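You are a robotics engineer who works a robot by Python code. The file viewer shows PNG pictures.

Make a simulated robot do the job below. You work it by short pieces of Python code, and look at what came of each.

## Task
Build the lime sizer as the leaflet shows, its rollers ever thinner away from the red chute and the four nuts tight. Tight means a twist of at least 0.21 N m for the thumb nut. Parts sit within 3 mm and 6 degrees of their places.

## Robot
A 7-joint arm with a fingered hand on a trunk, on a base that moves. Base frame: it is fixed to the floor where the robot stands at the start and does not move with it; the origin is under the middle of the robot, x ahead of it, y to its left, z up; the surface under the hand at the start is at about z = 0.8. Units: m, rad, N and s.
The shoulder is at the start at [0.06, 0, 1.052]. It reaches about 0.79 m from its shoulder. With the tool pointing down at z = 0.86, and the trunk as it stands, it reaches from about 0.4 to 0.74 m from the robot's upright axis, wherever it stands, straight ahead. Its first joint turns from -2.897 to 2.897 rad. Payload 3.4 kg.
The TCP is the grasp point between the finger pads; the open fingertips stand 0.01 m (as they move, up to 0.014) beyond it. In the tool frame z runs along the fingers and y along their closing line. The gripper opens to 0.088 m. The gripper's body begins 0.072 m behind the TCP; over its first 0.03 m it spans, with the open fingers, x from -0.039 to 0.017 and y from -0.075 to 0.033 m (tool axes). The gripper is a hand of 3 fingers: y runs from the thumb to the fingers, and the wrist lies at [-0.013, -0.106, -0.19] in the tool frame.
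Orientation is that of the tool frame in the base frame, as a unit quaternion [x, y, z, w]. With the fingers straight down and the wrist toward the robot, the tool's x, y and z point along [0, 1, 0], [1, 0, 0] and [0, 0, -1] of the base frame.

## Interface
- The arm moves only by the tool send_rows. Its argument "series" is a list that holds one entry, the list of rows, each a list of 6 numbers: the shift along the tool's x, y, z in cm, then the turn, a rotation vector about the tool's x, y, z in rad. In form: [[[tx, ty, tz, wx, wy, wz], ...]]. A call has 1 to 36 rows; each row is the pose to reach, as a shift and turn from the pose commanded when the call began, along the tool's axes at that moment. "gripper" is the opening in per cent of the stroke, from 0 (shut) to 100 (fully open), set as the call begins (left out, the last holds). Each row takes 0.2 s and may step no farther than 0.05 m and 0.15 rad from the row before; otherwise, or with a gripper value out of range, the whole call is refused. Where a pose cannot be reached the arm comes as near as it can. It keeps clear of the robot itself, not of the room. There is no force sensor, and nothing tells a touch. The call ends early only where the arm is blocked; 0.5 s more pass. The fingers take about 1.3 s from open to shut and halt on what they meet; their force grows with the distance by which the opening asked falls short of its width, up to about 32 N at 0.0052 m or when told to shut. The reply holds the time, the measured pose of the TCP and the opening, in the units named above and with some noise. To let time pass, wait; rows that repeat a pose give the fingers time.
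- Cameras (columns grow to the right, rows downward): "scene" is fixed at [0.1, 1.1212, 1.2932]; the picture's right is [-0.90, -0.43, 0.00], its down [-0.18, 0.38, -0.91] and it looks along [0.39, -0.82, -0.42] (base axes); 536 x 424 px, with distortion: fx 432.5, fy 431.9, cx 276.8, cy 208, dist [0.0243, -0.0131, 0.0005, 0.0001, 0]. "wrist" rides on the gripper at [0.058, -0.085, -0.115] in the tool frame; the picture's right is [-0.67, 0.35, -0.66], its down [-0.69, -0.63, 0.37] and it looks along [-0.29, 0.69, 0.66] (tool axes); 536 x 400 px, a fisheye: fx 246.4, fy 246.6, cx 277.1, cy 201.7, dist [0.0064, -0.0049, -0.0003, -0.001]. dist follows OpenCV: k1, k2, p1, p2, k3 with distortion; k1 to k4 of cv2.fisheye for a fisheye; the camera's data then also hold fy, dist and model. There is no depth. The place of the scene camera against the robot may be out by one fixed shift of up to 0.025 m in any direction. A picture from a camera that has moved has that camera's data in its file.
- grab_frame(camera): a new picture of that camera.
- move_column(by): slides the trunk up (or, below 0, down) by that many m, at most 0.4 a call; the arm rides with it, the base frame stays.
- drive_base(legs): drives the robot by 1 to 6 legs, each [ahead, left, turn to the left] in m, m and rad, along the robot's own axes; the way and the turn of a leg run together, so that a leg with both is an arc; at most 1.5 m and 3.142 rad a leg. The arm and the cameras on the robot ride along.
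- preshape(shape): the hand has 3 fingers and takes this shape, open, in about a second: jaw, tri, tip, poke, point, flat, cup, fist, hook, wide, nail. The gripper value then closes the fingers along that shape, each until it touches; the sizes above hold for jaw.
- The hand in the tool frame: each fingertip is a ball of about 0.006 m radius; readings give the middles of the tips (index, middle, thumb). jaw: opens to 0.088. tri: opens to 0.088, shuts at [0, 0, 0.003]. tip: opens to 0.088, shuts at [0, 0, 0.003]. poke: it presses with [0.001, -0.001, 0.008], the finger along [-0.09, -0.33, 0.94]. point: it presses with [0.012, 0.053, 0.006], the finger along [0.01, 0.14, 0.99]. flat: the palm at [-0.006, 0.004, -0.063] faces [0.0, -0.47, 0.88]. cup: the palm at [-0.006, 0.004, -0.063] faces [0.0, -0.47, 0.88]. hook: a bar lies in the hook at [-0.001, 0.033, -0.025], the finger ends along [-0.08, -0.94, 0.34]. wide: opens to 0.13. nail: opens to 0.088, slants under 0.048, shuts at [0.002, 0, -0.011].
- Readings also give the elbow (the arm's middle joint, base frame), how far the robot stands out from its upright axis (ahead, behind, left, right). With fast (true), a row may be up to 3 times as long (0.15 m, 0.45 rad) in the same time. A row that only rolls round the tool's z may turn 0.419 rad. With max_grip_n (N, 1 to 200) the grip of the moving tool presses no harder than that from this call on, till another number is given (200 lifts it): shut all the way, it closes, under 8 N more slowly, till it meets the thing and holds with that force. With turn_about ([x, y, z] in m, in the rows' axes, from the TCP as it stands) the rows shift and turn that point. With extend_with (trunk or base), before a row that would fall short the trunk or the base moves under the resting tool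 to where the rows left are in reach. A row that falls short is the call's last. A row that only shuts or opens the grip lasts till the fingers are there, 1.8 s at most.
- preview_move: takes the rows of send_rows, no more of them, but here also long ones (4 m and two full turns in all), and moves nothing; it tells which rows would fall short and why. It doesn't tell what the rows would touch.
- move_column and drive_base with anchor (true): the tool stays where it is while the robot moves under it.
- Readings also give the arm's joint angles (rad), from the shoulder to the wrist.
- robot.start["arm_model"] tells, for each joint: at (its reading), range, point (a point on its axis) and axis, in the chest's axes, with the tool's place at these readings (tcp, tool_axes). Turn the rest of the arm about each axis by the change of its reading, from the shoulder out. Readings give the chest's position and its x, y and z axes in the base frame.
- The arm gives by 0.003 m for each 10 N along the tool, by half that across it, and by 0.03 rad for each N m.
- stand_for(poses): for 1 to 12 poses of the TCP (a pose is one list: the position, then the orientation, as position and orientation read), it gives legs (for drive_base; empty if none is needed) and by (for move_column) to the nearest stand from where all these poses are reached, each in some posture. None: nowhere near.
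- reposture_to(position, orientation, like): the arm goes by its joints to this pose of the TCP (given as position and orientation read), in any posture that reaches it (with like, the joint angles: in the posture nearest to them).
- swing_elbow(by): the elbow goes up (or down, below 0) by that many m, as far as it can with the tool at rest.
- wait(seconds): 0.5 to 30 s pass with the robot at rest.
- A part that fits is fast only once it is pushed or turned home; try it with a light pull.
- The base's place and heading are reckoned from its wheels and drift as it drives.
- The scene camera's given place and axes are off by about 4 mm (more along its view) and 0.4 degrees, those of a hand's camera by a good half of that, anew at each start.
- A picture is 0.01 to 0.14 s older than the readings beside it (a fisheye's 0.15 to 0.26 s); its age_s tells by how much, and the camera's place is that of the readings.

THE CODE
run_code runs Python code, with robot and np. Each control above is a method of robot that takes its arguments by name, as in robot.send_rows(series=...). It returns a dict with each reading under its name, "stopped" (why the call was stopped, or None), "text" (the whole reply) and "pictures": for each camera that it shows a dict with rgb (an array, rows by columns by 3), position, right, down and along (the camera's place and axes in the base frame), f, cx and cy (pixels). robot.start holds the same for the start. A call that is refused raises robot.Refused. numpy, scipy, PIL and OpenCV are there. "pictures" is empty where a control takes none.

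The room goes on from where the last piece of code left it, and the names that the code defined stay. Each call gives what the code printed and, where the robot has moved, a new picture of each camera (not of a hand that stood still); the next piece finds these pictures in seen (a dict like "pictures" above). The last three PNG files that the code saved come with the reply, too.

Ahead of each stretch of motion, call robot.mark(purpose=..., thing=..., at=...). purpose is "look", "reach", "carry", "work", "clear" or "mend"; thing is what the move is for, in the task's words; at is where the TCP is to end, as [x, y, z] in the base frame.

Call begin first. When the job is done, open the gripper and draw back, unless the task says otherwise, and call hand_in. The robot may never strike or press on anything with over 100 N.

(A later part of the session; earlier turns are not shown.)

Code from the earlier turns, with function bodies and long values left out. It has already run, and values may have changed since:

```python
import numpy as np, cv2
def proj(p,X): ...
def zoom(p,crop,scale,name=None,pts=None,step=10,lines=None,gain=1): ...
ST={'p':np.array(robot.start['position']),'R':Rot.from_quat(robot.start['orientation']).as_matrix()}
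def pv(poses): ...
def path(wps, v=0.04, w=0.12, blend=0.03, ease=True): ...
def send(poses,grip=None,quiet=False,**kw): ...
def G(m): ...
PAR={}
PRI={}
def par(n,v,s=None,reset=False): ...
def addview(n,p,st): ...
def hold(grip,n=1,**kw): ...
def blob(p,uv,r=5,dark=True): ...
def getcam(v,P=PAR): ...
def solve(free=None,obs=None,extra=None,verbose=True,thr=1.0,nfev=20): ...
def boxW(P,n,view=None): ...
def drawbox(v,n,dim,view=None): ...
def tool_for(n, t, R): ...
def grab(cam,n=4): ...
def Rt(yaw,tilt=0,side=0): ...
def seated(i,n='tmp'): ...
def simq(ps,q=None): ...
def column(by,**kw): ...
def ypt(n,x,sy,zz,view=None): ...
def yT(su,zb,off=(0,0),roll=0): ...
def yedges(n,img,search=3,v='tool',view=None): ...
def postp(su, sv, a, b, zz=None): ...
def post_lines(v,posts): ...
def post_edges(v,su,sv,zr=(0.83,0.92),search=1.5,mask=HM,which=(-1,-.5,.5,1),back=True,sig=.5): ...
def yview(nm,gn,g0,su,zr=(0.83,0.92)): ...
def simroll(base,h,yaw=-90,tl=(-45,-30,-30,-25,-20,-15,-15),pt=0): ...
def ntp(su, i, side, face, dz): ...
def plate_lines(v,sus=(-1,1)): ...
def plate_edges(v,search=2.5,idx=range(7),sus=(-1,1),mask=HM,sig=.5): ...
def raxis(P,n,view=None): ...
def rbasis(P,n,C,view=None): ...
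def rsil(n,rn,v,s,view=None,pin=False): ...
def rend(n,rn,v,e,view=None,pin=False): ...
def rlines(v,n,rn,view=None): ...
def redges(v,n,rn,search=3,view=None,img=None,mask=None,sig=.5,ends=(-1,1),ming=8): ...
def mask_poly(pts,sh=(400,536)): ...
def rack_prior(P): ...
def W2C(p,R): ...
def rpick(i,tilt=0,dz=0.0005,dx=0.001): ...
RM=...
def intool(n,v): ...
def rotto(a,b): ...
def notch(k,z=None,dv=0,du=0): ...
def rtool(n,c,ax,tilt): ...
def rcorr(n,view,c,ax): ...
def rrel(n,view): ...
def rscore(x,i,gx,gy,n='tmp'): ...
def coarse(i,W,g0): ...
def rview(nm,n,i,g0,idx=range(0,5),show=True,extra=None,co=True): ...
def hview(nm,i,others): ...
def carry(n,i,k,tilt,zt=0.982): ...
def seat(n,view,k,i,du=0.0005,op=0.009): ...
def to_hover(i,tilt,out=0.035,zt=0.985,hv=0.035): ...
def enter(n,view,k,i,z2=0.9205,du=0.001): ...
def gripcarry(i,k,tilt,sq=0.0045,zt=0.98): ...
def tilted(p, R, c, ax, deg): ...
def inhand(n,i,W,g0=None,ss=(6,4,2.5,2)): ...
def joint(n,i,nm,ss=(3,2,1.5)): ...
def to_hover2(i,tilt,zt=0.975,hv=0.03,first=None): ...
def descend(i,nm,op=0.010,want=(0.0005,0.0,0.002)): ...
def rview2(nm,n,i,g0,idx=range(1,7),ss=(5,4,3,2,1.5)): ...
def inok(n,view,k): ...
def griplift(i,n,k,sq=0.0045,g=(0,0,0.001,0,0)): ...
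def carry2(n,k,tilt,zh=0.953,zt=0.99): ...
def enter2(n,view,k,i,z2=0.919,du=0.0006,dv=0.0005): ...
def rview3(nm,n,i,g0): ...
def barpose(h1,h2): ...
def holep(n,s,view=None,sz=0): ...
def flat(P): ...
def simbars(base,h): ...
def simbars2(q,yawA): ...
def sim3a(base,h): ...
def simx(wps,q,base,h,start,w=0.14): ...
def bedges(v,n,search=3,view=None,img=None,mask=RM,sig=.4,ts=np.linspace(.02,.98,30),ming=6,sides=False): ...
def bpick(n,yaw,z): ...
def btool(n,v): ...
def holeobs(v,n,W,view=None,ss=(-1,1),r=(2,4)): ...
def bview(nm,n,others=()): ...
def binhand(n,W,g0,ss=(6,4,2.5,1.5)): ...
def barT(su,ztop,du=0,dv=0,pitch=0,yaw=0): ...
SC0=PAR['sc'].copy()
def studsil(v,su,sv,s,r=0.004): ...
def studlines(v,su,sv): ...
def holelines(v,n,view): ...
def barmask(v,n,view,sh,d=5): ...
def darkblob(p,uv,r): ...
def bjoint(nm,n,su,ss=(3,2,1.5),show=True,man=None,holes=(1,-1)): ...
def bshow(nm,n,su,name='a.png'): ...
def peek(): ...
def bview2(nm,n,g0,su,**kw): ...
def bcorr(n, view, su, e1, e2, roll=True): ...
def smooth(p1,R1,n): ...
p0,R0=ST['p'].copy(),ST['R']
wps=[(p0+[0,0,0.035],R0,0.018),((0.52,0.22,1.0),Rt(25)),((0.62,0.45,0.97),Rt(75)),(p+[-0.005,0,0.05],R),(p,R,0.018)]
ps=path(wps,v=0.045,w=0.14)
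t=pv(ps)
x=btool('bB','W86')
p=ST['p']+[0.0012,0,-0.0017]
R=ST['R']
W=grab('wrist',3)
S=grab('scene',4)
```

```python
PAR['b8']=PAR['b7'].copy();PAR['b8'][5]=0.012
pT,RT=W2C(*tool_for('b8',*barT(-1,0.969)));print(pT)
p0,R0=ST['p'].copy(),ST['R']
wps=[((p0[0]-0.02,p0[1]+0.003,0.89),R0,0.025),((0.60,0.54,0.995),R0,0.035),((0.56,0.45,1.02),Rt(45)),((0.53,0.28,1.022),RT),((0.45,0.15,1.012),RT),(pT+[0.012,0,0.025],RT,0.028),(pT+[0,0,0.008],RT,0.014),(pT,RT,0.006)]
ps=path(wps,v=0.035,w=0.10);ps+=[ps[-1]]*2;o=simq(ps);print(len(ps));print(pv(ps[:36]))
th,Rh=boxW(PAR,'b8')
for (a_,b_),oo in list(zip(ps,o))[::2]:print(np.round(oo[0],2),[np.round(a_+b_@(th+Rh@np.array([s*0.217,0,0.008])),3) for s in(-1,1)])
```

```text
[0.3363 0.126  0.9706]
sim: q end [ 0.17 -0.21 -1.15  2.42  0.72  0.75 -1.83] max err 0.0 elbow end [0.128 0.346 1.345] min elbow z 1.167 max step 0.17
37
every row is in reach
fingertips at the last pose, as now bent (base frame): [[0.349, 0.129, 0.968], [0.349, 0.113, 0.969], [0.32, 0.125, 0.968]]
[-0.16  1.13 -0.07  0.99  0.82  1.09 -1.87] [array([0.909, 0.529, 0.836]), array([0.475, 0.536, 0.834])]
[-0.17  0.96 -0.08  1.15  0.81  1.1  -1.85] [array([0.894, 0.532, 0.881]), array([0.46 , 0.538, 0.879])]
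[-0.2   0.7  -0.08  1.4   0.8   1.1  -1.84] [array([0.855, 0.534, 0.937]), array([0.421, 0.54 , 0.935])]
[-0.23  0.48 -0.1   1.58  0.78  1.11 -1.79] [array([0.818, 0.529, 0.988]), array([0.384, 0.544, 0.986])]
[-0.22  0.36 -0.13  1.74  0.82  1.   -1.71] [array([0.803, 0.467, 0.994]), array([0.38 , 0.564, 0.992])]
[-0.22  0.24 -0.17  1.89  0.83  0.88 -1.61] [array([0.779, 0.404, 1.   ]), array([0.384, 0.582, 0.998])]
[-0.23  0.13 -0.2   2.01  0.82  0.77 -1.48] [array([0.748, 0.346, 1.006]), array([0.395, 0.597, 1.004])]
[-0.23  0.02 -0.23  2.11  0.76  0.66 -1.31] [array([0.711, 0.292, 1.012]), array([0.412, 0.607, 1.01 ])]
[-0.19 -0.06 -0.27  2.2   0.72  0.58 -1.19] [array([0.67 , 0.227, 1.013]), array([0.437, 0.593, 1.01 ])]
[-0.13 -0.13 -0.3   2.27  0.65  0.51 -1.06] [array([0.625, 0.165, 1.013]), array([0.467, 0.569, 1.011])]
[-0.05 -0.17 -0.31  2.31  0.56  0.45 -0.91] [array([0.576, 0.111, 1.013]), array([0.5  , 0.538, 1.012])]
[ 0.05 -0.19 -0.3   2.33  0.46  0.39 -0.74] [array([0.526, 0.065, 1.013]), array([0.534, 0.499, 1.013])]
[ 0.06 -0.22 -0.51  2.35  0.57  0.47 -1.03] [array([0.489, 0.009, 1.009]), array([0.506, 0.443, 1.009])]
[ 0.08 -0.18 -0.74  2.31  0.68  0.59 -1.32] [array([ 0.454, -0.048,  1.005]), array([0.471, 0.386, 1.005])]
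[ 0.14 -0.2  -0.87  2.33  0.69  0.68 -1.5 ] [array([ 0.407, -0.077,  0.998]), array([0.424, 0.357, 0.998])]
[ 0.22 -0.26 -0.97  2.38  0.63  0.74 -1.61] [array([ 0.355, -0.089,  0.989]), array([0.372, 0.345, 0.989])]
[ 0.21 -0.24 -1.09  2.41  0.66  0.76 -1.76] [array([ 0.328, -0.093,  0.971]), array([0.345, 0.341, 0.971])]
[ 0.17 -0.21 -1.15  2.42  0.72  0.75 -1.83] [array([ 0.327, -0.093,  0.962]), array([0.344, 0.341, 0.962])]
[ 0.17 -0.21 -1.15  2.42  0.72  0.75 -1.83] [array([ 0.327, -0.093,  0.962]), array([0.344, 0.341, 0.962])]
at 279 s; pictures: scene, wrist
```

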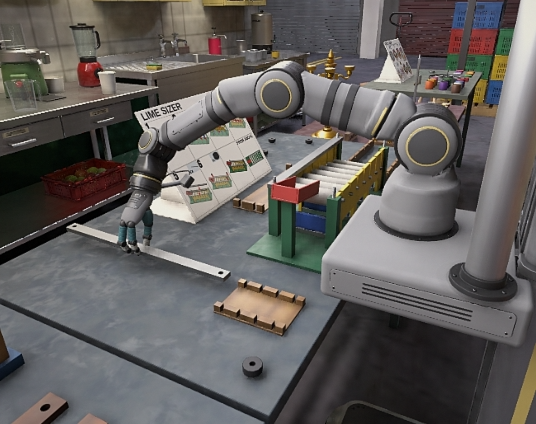

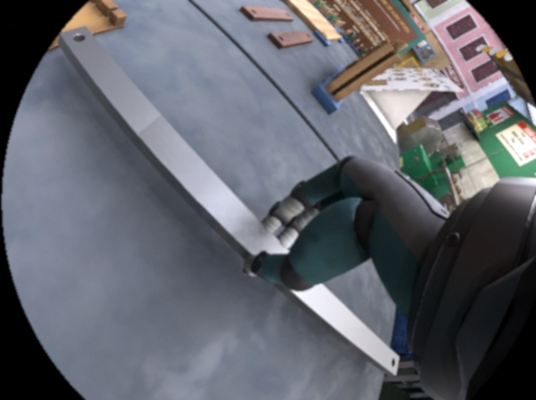

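```python
send(ps[:36]);print(ST['r']['fingertips'])
W=grab('wrist',3);S=grab('scene',3)
best=None
for yw in(-3,-1.5,0,1.5,3):
    g=PAR['b7'].copy();g[5]=np.radians(yw);uv=proj(getcam('tool'),holep('g',1)(dict(PAR,g=g)));print(yw,uv.round(1),end=' ')
uv=darkblob(W,(70,40),14);print('hole',uv)
```

```text
t 287.4 stopped None pos [0.3359, 0.1235, 0.973] cmd [0.3363 0.126  0.9706] dp mm [-0.4 -2.5  2.4] drot deg [-0.17  0.08  0.26] gap 0.0108 
 q [0.169, -0.199, -1.145, 2.416, 0.717, 0.757, -1.829] base [0.114, 0.3705, -0.015] chest [0.1109, 0.3699, 1.0865]
[[0.0047, 0.0117, 0.0035], [-0.0092, 0.0111, 0.0025], [0.002, -0.0187, 0.0029]]
-3 [55.6 46.4] -1.5 [61.7 43.8] 0 [67.9 41.4] 1.5 [74.  39.3] 3 [80.  37.4] hole [61.5838 41.9461]
at 287 s; pictures: scene, wrist
```

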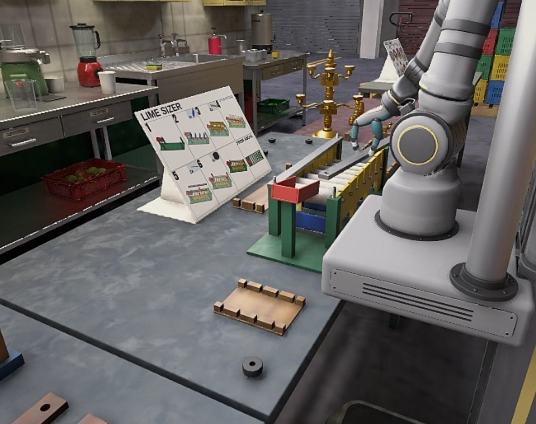

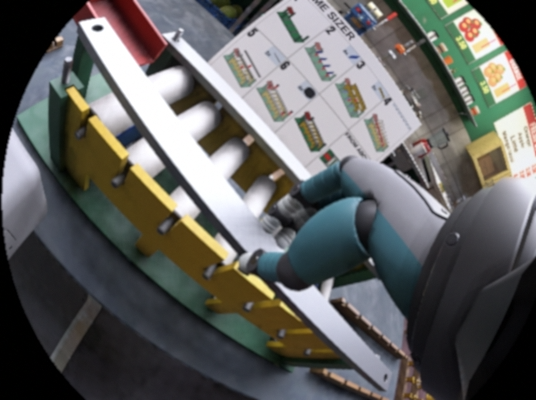

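```python
g=PAR['b7'].copy();g[5]=np.radians(7.3);g[1]=-0.003
W,S=bview2('W88','b9',g,-1,holes=(1,))
zoom(W,(0,0,536,400),2,'b.png',step=0,lines=drawbox('tool','b9','bd')+plate_lines('W88',(-1,)))
zoom(S,(290,115,410,205),8,'c.png',step=0,lines=drawbox('SW88','b9','bd','W88'))
```

```text
rms 0.476
b9 [-2.5 -6.5 -4. ] [2.8  0.34 8.2 ] sd [2.  0.5 0.3] [0.73 0.32 0.25]
rms 0.499
   edge W88 lip-1 0 -1 1 -1.15 0.0
   edge W88 lip-1 2 -1 1 -0.72 0.0
   edge W88 side-1 2 -1 2 -0.72 0.43
   edge W88 side-1 2 1 2 0.74 0.17
   edge W88 bot-1 2 1 0.65 0.0
   edge W88 side-1 3 1 2 0.49 0.51
   edge W88 bot-1 6 1 0.64 0.0
   edge W88 stud1 -1 5 0.78 0.07
   edge tool b9 end1 3 0.54 0.26
   tool hole-1 [391.6 382.3] [-0.5  0.8]
   SW88 Shole1 [325.7 172.5] [0.3 0.9]
v [-0.0019 -0.0002  0.0005  0.0041 -0.0025  0.0032] b [-0.7 -5.6 -3.4] [2.17 0.03 8.45] sc [-0.1 -0.  -0.1 -0.1  0.1  0.1]
hole 1 [19.9 -2.7 17.9]
hole -1 [-32.    0.6  14.2]
at 287 s; pictures: a.png, b.png, c.png
```

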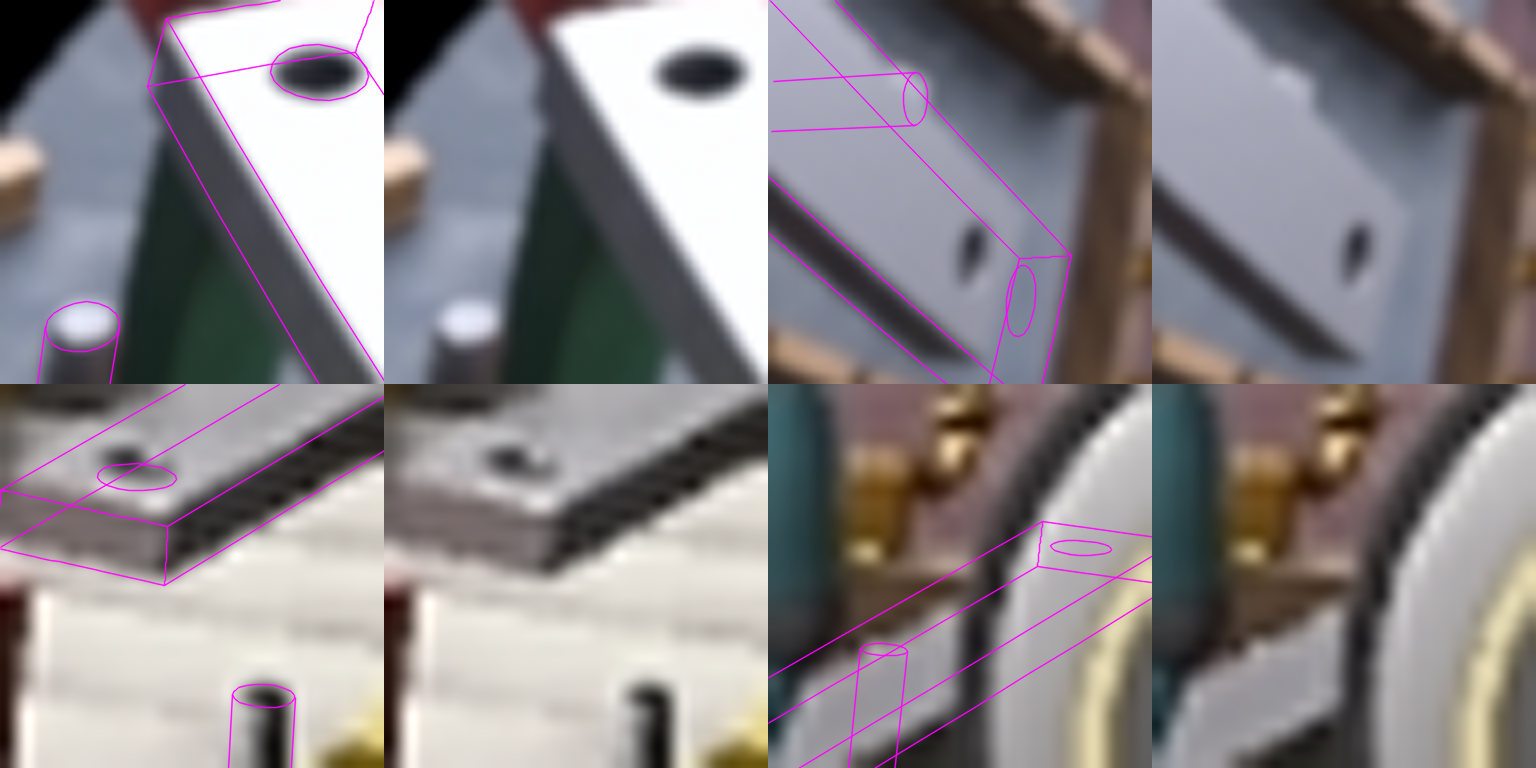

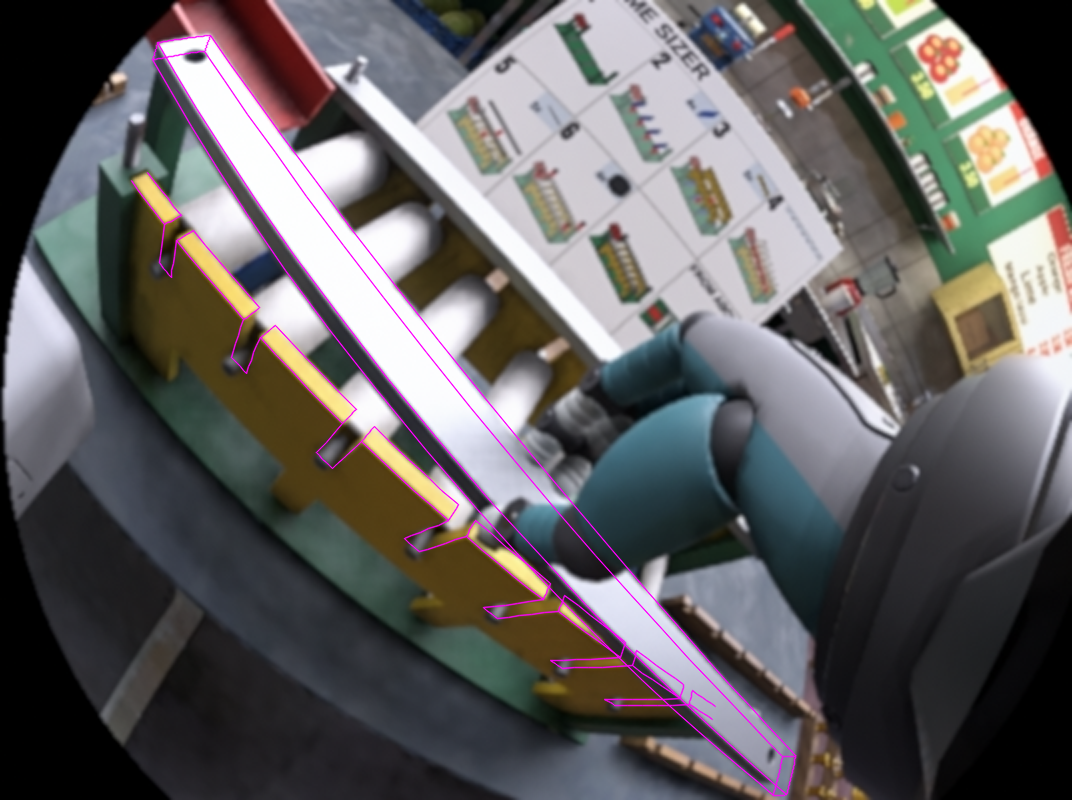

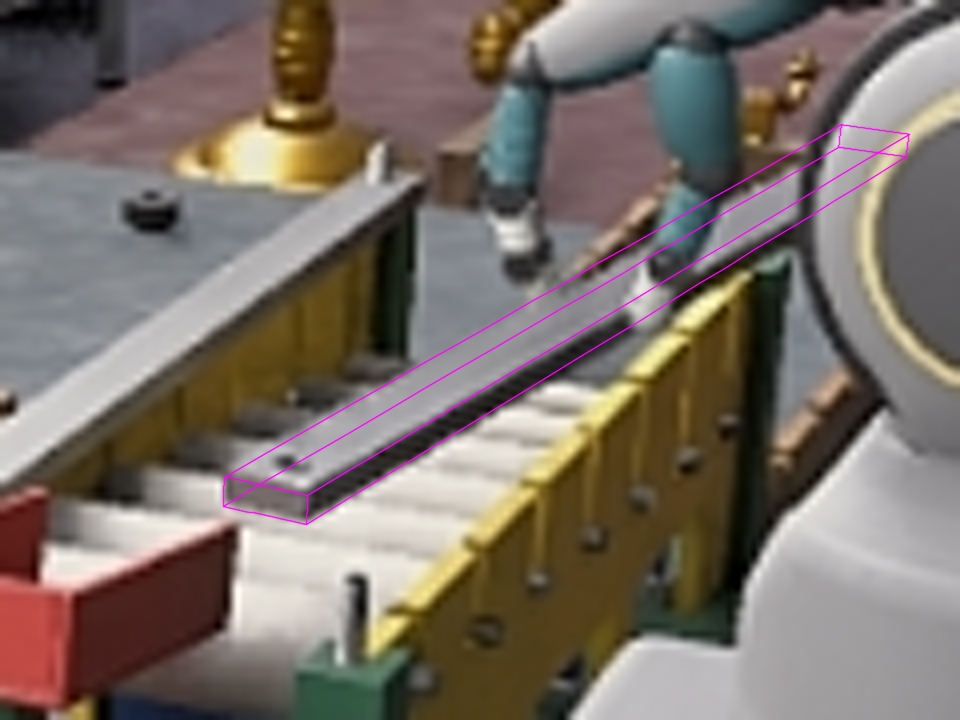

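```python
def holeinit(n,W,u1,u2,g0):
    par(n,np.r_[g0[0],-0.002,0.0,g0[3:]],[.003,.002,.001,.03,.1,.2],reset=True)
    solve([n],[('tool',holep(n,1),blob(W,u1,4),.3,'h+'),('tool',holep(n,-1),blob(W,u2,3),.3,'h-')],[],verbose=True);print(np.round(PAR[n][:3]*1000,1),np.round(np.degrees(PAR[n][3:]),2));return PAR[n].copy()
g=holeinit('b9',W,(97,28),(385.5,377),PAR['b9'])
PAR['sc']=SC0.copy();bjoint('W88','b9',-1,holes=(1,))
zoom(S,(290,115,410,205),8,'c.png',step=0,lines=drawbox('SW88','b9','bd','W88'))
zoom(W,(220,180,330,300),8,'b.png',step=0,lines=drawbox('tool','b9','bd'),gain=1.4)
```

```text
rms 0.041
[-2.2 -1.8  1.1] [2.16 1.44 7.18]
rms 0.501
   edge W88 lip-1 0 -1 1 -1.17 0.0
   edge W88 lip-1 2 -1 1 -0.79 0.0
   edge W88 side-1 2 -1 1 -1.23 0.0
   edge W88 side-1 2 1 2 0.65 0.18
   edge W88 bot-1 2 1 0.64 0.0
   edge W88 side-1 3 1 3 1.01 0.62
   edge W88 stud1 -1 5 0.82 0.07
   edge tool b9 bot-1 24 0.81 0.33
   tool hole-1 [385.1 376.6] [-0.1  1.1]
   SW88 Shole1 [325.7 172.5] [0.7 0.6]
v [-0.0018 -0.0001  0.0004  0.0043 -0.0021  0.0032] b [-2.  -2.5  1. ] [0.14 1.29 7.4 ] sc [-0.1 -0.  -0.1 -0.1  0.   0.1]
hole 1 [19.7 -3.3 18.4]
hole -1 [-24.6  -0.7   4.9]
at 287 s; pictures: a.png, c.png, b.png
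```

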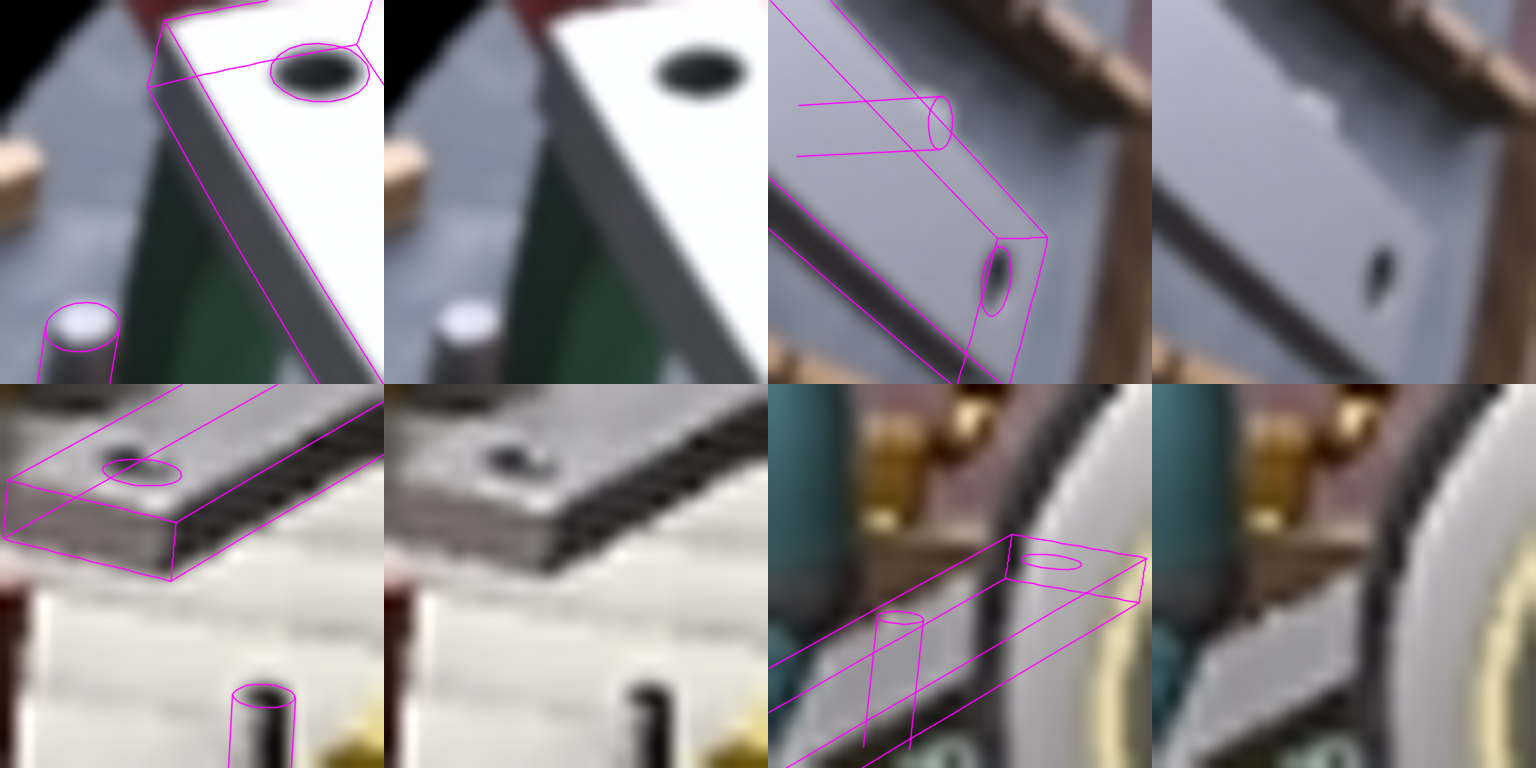

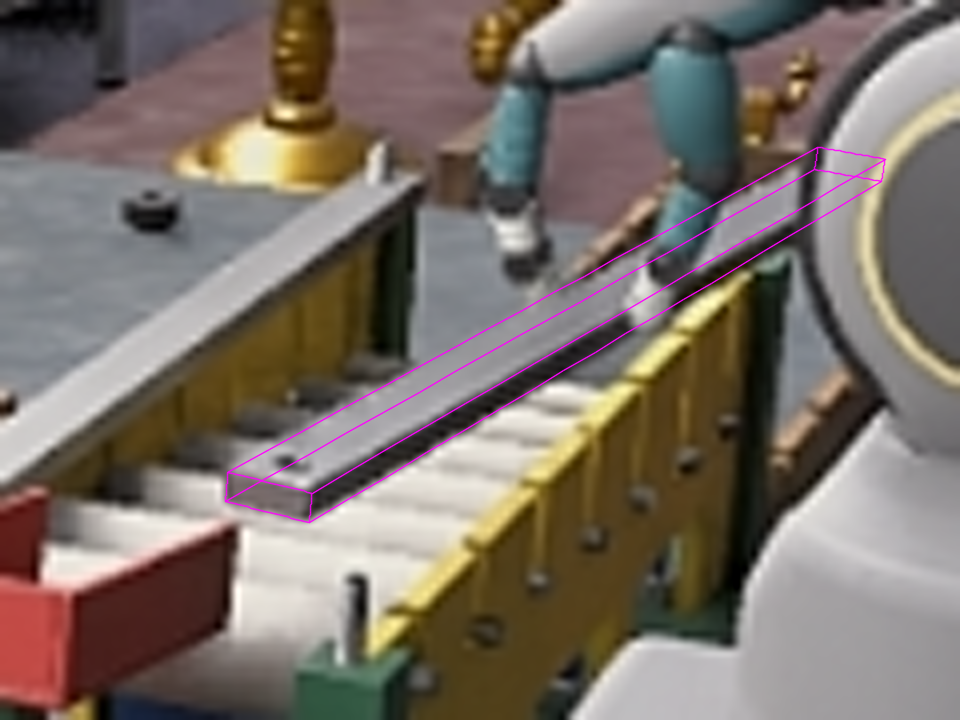

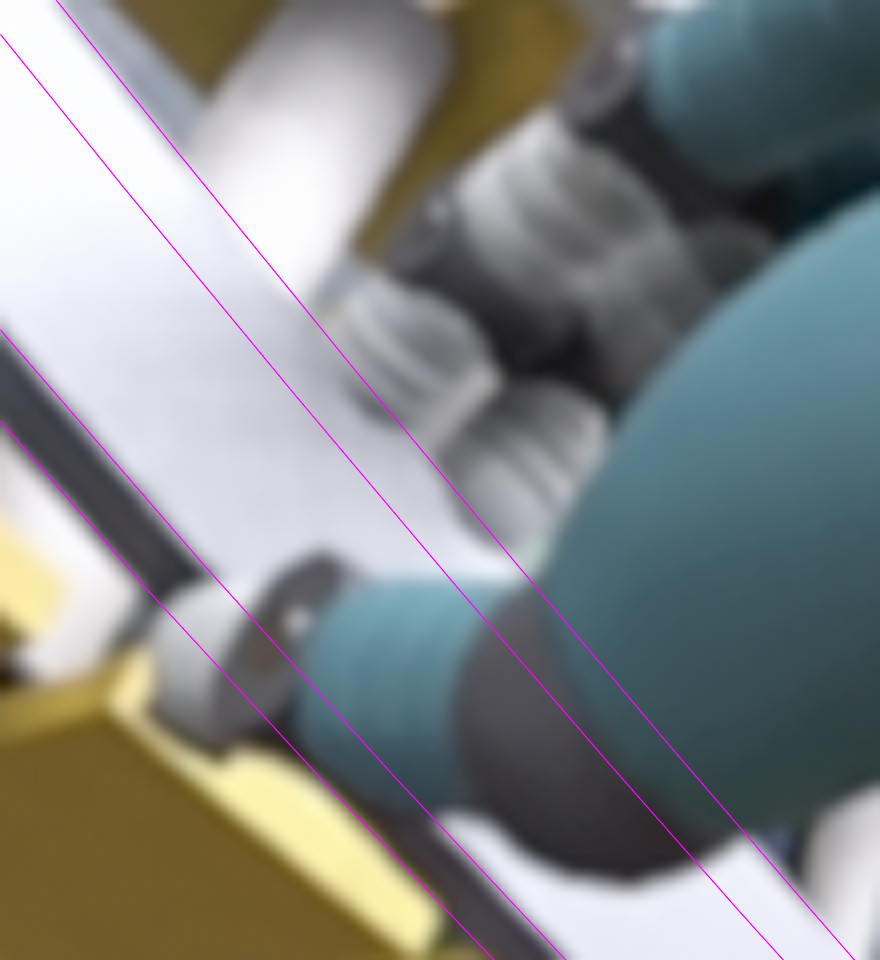

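```python
p1,R1=bcorr('b9','W88',-1,(0,0,7),(0,0,11),roll=False)
ps=smooth(p1,R1,9);ps+=[ps[-1]]*3;simq(ps);send(ps);print(ST['r']['fingertips'])
W=grab('wrist',3);g=PAR['b9'].copy();u1=darkblob(W,proj(getcam('tool'),holep('b9',1)(PAR)),9);u2=darkblob(W,proj(getcam('tool'),holep('b9',-1)(PAR)),6);print(u1,u2)
def bview3(nm,n,g0,su,r=(9,6),**kw):
    W=grab('wrist',5);S=grab('scene',6);addview(nm,W,ST['st']);addview('S'+nm,S,ST['st']);PAR['sc']=SC0.copy()
    PRI['v_'+nm]=(np.zeros(6),np.array([.002]*3+[.003]*3));P=dict(PAR,g=g0);c=getcam('tool')
    u1=darkblob(W,proj(c,holep('g',1)(P)),r[0]);u2=darkblob(W,proj(c,holep('g',-1)(P)),r[1]);print(u1,u2);holeinit(n,W,u1,u2,g0)
    for s in(4,2.5):solve(['v_'+nm],plate_edges(nm,s,sus=(su,),mask=RM|barmask('tool',n,None,(400,536))),[],verbose=False)
    bjoint(nm,n,su,**kw);return W,S
W,S=bview3('W89','b10',PAR['b9'],-1,holes=(1,))
```

```text
sim: q end [ 0.13 -0.19 -1.17  2.42  0.73  0.78 -1.94] max err 0.0 elbow end [0.132 0.343 1.345] min elbow z 1.345 max step 0.02
t 289.9 stopped None pos [0.3389, 0.1277, 0.968] cmd [0.3386 0.1285 0.9679] dp mm [ 0.3 -0.8  0.1] drot deg [ 0.34 -0.13 -0.11] gap 0.0109 
 q [0.079, -0.187, -1.222, 2.41, 0.723, 0.777, -1.93] base [0.114, 0.3705, -0.015] chest [0.1109, 0.3699, 1.087]
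[[0.0045, 0.013, 0.0037], [-0.0097, 0.0122, 0.0023], [0.0036, -0.0169, 0.0026]]
[102.0956  29.8912] [387.0185 376.9454]
[102.1043  29.9016] [387.0194 376.9715]
rms 0.036
[-3.4 -1.8  1. ] [0.14 0.81 7.52]
rms 0.399
   edge W89 lip-1 0 -1 1 -1.03 0.0
   edge W89 bot-1 0 1 -1.21 0.0
   edge W89 lip-1 2 -1 1 -0.92 0.0
   edge W89 side-1 2 1 2 0.66 0.11
   edge W89 bot-1 2 1 0.49 0.0
   edge W89 lip-1 6 1 1 0.83 0.0
   edge W89 bot-1 6 1 -0.84 0.0
   edge W89 stud-1 1 3 -0.48 0.18
   edge W89 stud1 -1 4 0.98 0.06
   edge tool b10 bot-1 24 0.68 0.38
   tool hole-1 [387.  377.7] [0. 1.]
v [-0.001   0.0019  0.0007  0.0025 -0.0019  0.0019] b [ 0.9 -1.4  1.4] [1.03 0.09 8.25] sc [-0.  -0.1  0.2 -0.2 -0.   0. ]
hole 1 [6.1 4.3 2.4]
hole -1 [-3.6  4.6 13.4]
at 290 s; pictures: scene, wrist, a.png
```

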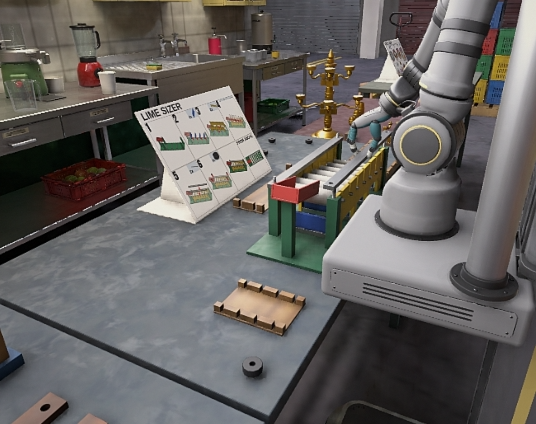

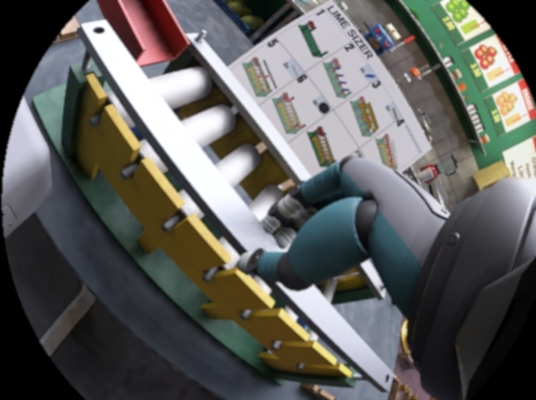

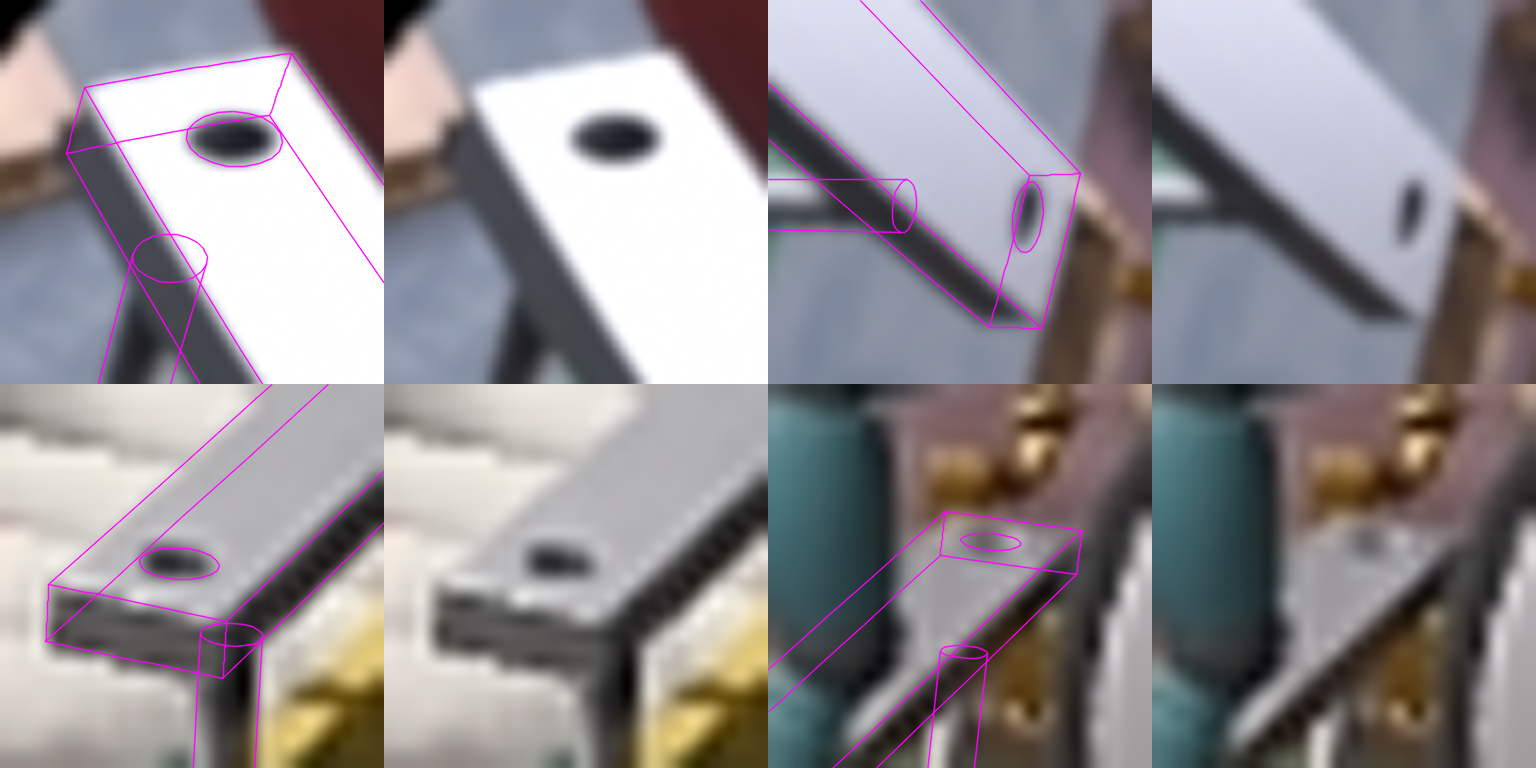

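```python
p1,R1=bcorr('b10','W89',-1,(0,0.5,3.5),(0,0.5,7.5),roll=False)
ps=smooth(p1,R1,5);ps+=[ps[-1]]*3;send(ps);print(ST['r']['fingertips'])
W,S=bview3('W90','b11',PAR['b10'],-1,r=(4,3),holes=(1,))
```

```text
t 291.7 stopped None pos [0.3375, 0.1224, 0.9669] cmd [0.3372 0.1245 0.9655] dp mm [ 0.3 -2.1  1.4] drot deg [-0.35 -0.07 -0.1 ] gap 0.0112 
 q [0.014, -0.099, -1.312, 2.379, 0.801, 0.846, -2.018] base [0.114, 0.3705, -0.015] chest [0.111, 0.3699, 1.087]
[[0.006, 0.013, 0.0039], [-0.009, 0.0138, 0.0038], [-0.0021, -0.018, 0.002]]
[102.9703  28.9482] [391.1911 377.0403]
rms 0.069
[-3.3  1.6  1.3] [1.03 0.05 9.87]
rms 0.564
   edge W90 side-1 2 1 2 1.15 0.27
   edge W90 bot-1 2 1 0.73 0.0
   edge W90 top-1 4 0 5 -0.55 0.33
   edge W90 lip-1 5 1 1 1.04 0.0
   edge W90 lip-1 6 1 1 1.17 0.0
   edge W90 stud-1 1 3 -0.59 0.04
   edge tool b11 end1 1 1.01 0.0
   tool hole-1 [386.9 381.5] [ 1.8 -0.1]
   edge SW90 Stop 3 0.63 0.02
v [-0.0013  0.0001  0.0007 -0.0007 -0.0017  0.0002] b [-6.6  2.   1.6] [8.05 0.7  9.71] sc [ 0.5 -0.1  0.6 -0.5 -0.3  0.4]
hole 1 [ 8.5 -6.7  1.8]
hole -1 [-1.  -6.5 10.4]
at 292 s; pictures: scene, wrist, a.png
```

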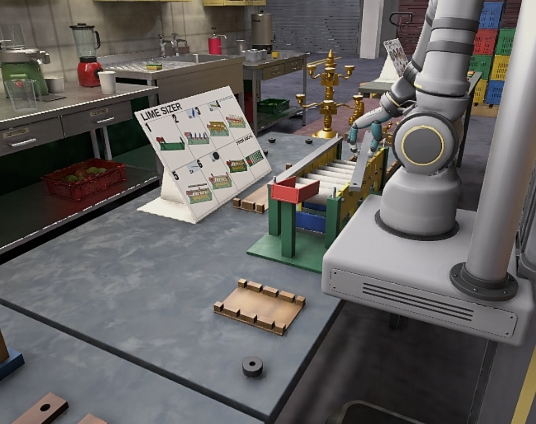

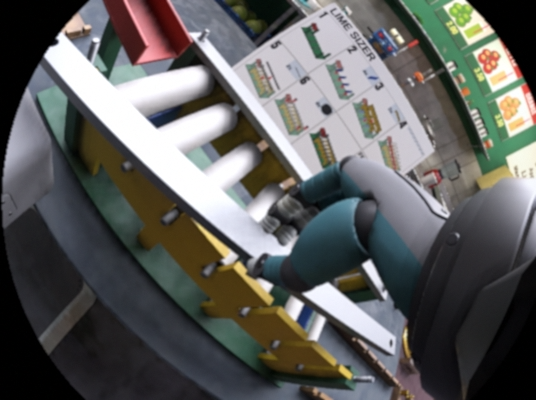

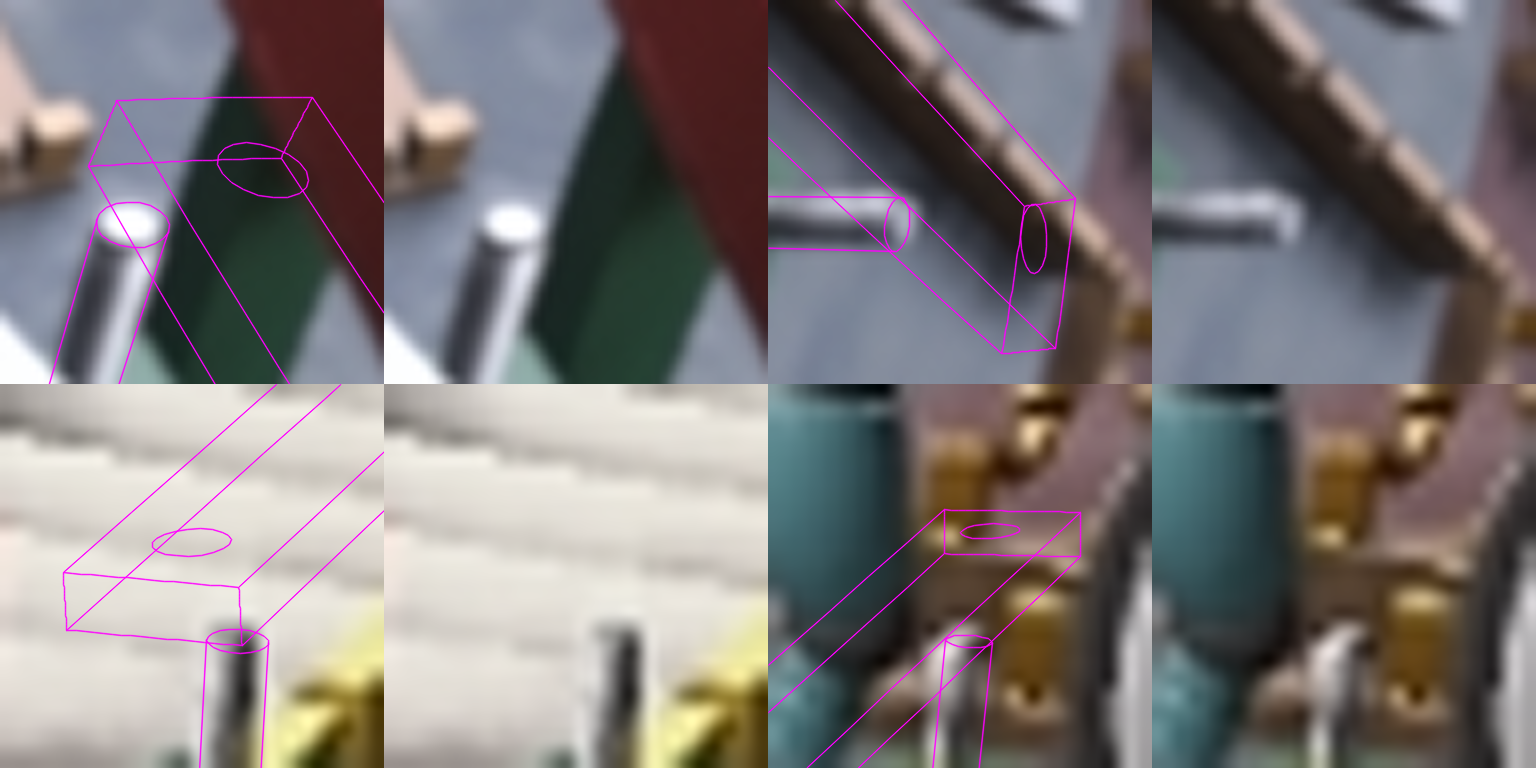

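```python
import inspect
from PIL import Image
pw=robot.grab_frame(camera='wrist')['pictures']['wrist']
ps=robot.grab_frame(camera='scene')['pictures']['scene']
Image.fromarray(pw['rgb']).resize((1072,800),Image.LANCZOS).save('w_now.png')
Image.fromarray(ps['rgb']).resize((1072,848),Image.LANCZOS).save('s_now.png')
```

```text
at 292 s; pictures: w_now.png, s_now.png
```

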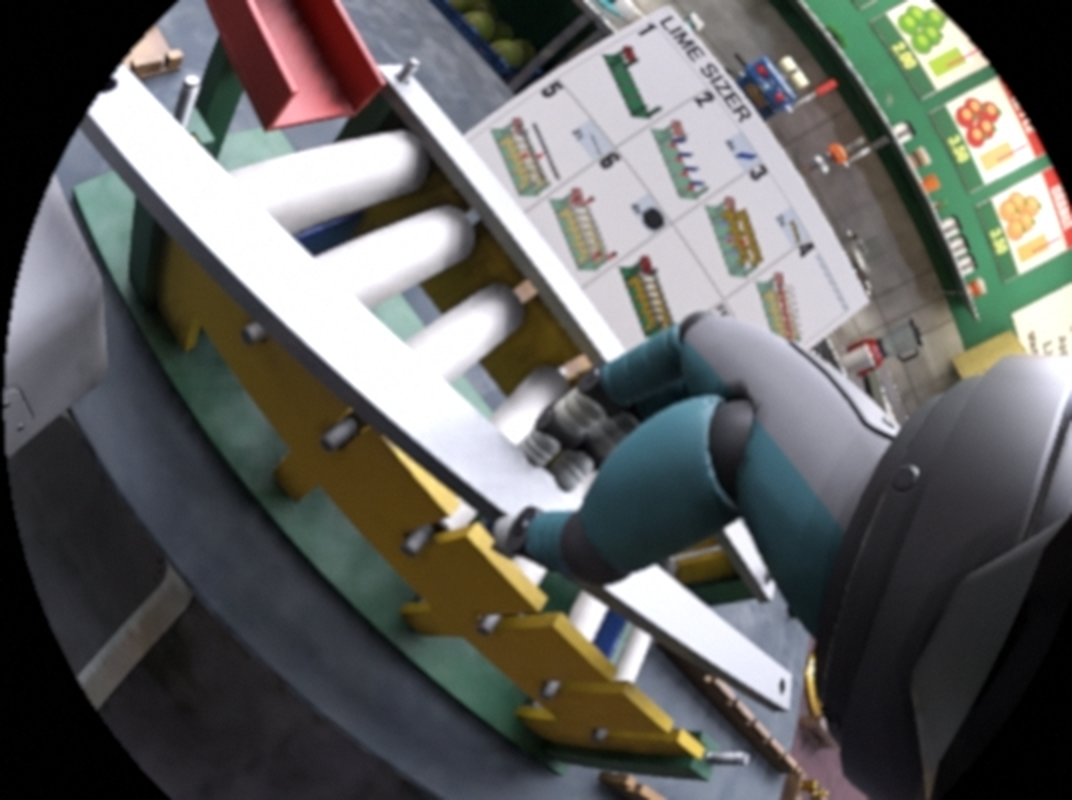

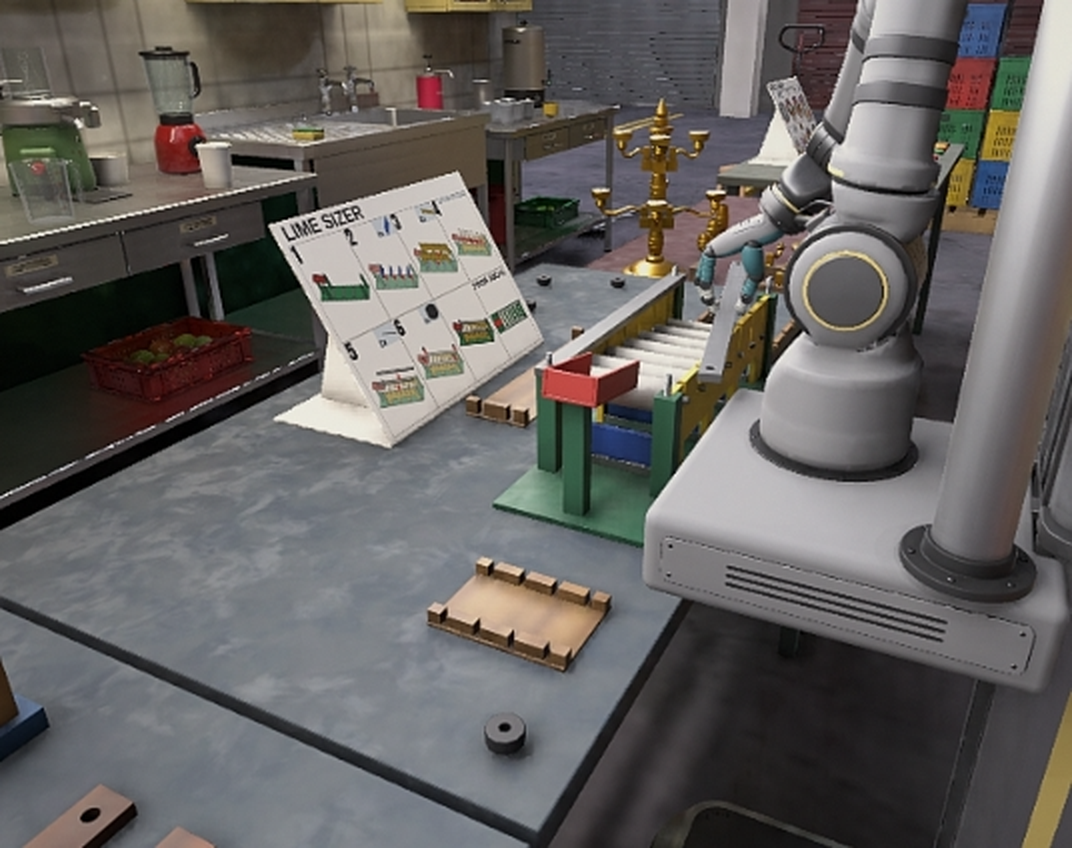

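```python
W=grab('wrist',5);S=grab('scene',6)
a=zoom(W,(30,20,110,80),8,None);b=zoom(W,(340,320,420,380),8,None)
Image.fromarray(np.hstack([a,b])).save('a.png')
zoom(S,(310,115,410,215),9,'b.png')
print(PAR['b4'],PAR['b10'] if 'b10' in PAR else None, PAR['bd'], PAR['stud'])
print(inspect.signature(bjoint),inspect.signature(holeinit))
print(ST['r']['text'][:1500])
```

```text
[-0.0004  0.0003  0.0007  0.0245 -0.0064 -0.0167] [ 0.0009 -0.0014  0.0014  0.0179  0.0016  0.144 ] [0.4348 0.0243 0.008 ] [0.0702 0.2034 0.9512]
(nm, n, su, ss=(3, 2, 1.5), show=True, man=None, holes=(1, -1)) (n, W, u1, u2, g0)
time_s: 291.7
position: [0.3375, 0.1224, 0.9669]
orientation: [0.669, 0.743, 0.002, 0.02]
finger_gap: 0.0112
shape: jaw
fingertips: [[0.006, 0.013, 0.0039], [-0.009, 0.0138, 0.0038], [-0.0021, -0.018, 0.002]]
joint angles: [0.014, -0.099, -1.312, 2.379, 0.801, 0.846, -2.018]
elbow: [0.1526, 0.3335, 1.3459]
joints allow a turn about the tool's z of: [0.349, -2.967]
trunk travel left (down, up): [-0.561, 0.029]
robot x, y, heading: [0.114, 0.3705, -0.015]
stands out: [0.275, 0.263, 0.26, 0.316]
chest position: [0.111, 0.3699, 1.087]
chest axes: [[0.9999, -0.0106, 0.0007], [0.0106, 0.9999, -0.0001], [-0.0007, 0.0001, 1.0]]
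at 292 s; pictures: a.png, b.png
```

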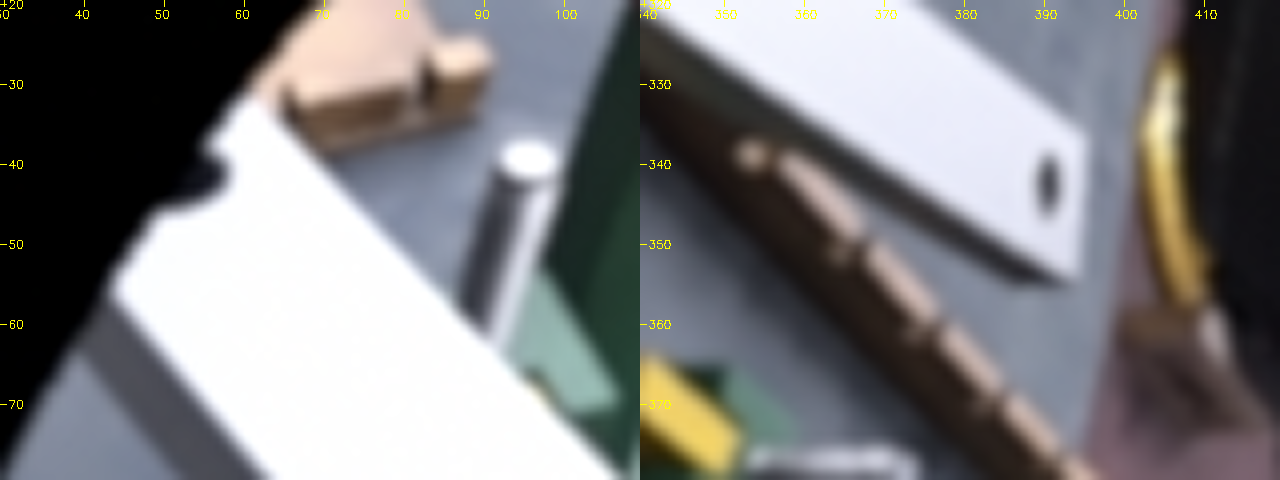

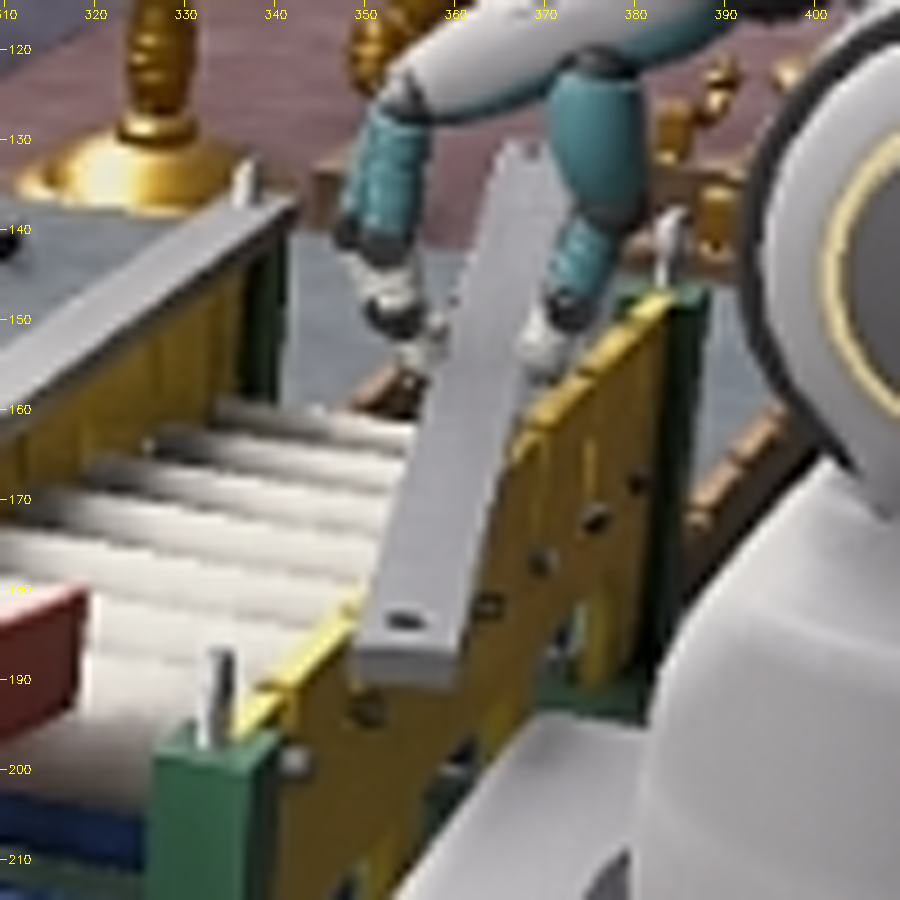

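```python
nm='W91';n='b12'
addview(nm,W,3);addview('S'+nm,S,3);PAR['sc']=SC0.copy();PRI['v_'+nm]=(np.zeros(6),np.array([.002]*3+[.003]*3))
g=PAR['b4'].copy();g[5]=np.radians(-4)
par(n,g,[.003,.002,.002,.05,.1,.2],reset=True)
solve([n],[('tool',holep(n,1),np.array([52.3,41.3]),.7,'h+'),('tool',holep(n,-1),np.array([390.6,342.5]),.3,'h-')],[],verbose=True)
print(np.round(PAR[n][:3]*1000,1),np.round(np.degrees(PAR[n][3:]),2))
c=getcam('tool');print(proj(c,holep(n,1)(PAR)),proj(c,holep(n,-1)(PAR)))
for s in (3,2,1.5):
    E=bedges('tool',n,s,img=W['rgb'],sides=True)+[('tool',holep(n,1),np.array([52.3,41.3]),1,'h+'),('tool',holep(n,-1),np.array([390.6,342.5]),.3,'h-')]
    solve([n],E,[],verbose=s==1.5)
print(np.round(PAR[n][:3]*1000,1),np.round(np.degrees(PAR[n][3:]),2))
for s in(4,2.5):solve(['v_'+nm],plate_edges(nm,s,sus=(-1,),mask=RM|barmask('tool',n,None,(400,536))),[],verbose=False)
bjoint(nm,n,-1,holes=(-1,))
zoom(W,(0,0,536,400),2,'b.png',step=0,lines=drawbox('tool',n,'bd')+holelines('tool',n,None)+studlines(nm,-1,1)+studlines(nm,-1,-1))
```

```text
rms 0.023
[-0.6  0.1  1.6] [ 1.42  1.34 -4.08]
[52.2878 41.2572] [390.6127 342.4995]
rms 0.502
   edge tool b12 bot-1 21 0.68 0.4
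[-1.1 -0.6  1.4] [ 2.71  1.35 -4.17]
rms 0.462
   edge W91 side-1 2 1 2 1.03 0.25
   edge W91 bot-1 2 1 0.59 0.0
   edge W91 top-1 4 0 5 -0.65 0.32
   edge W91 lip-1 5 1 1 1.15 0.0
   edge W91 lip-1 6 1 1 1.11 0.0
   edge W91 stud-1 -1 3 -0.59 0.07
   edge tool b12 bot-1 20 0.65 0.34
   edge SW91 S1 0 10 0.48 0.22
   edge SW91 S-1 1 13 -0.57 0.14
v [-0.0014 -0.      0.0011  0.0021 -0.0009 -0.0003] b [-3.3 -0.1  1.7] [ 2.51  1.6  -4.37] sc [-0.5 -0.3  0.5 -0.7  0.  -0.6]
hole 1 [-43.1  -8.6   6.8]
hole -1 [46.7  1.4  5.5]
at 292 s; pictures: a.png, b.png
```

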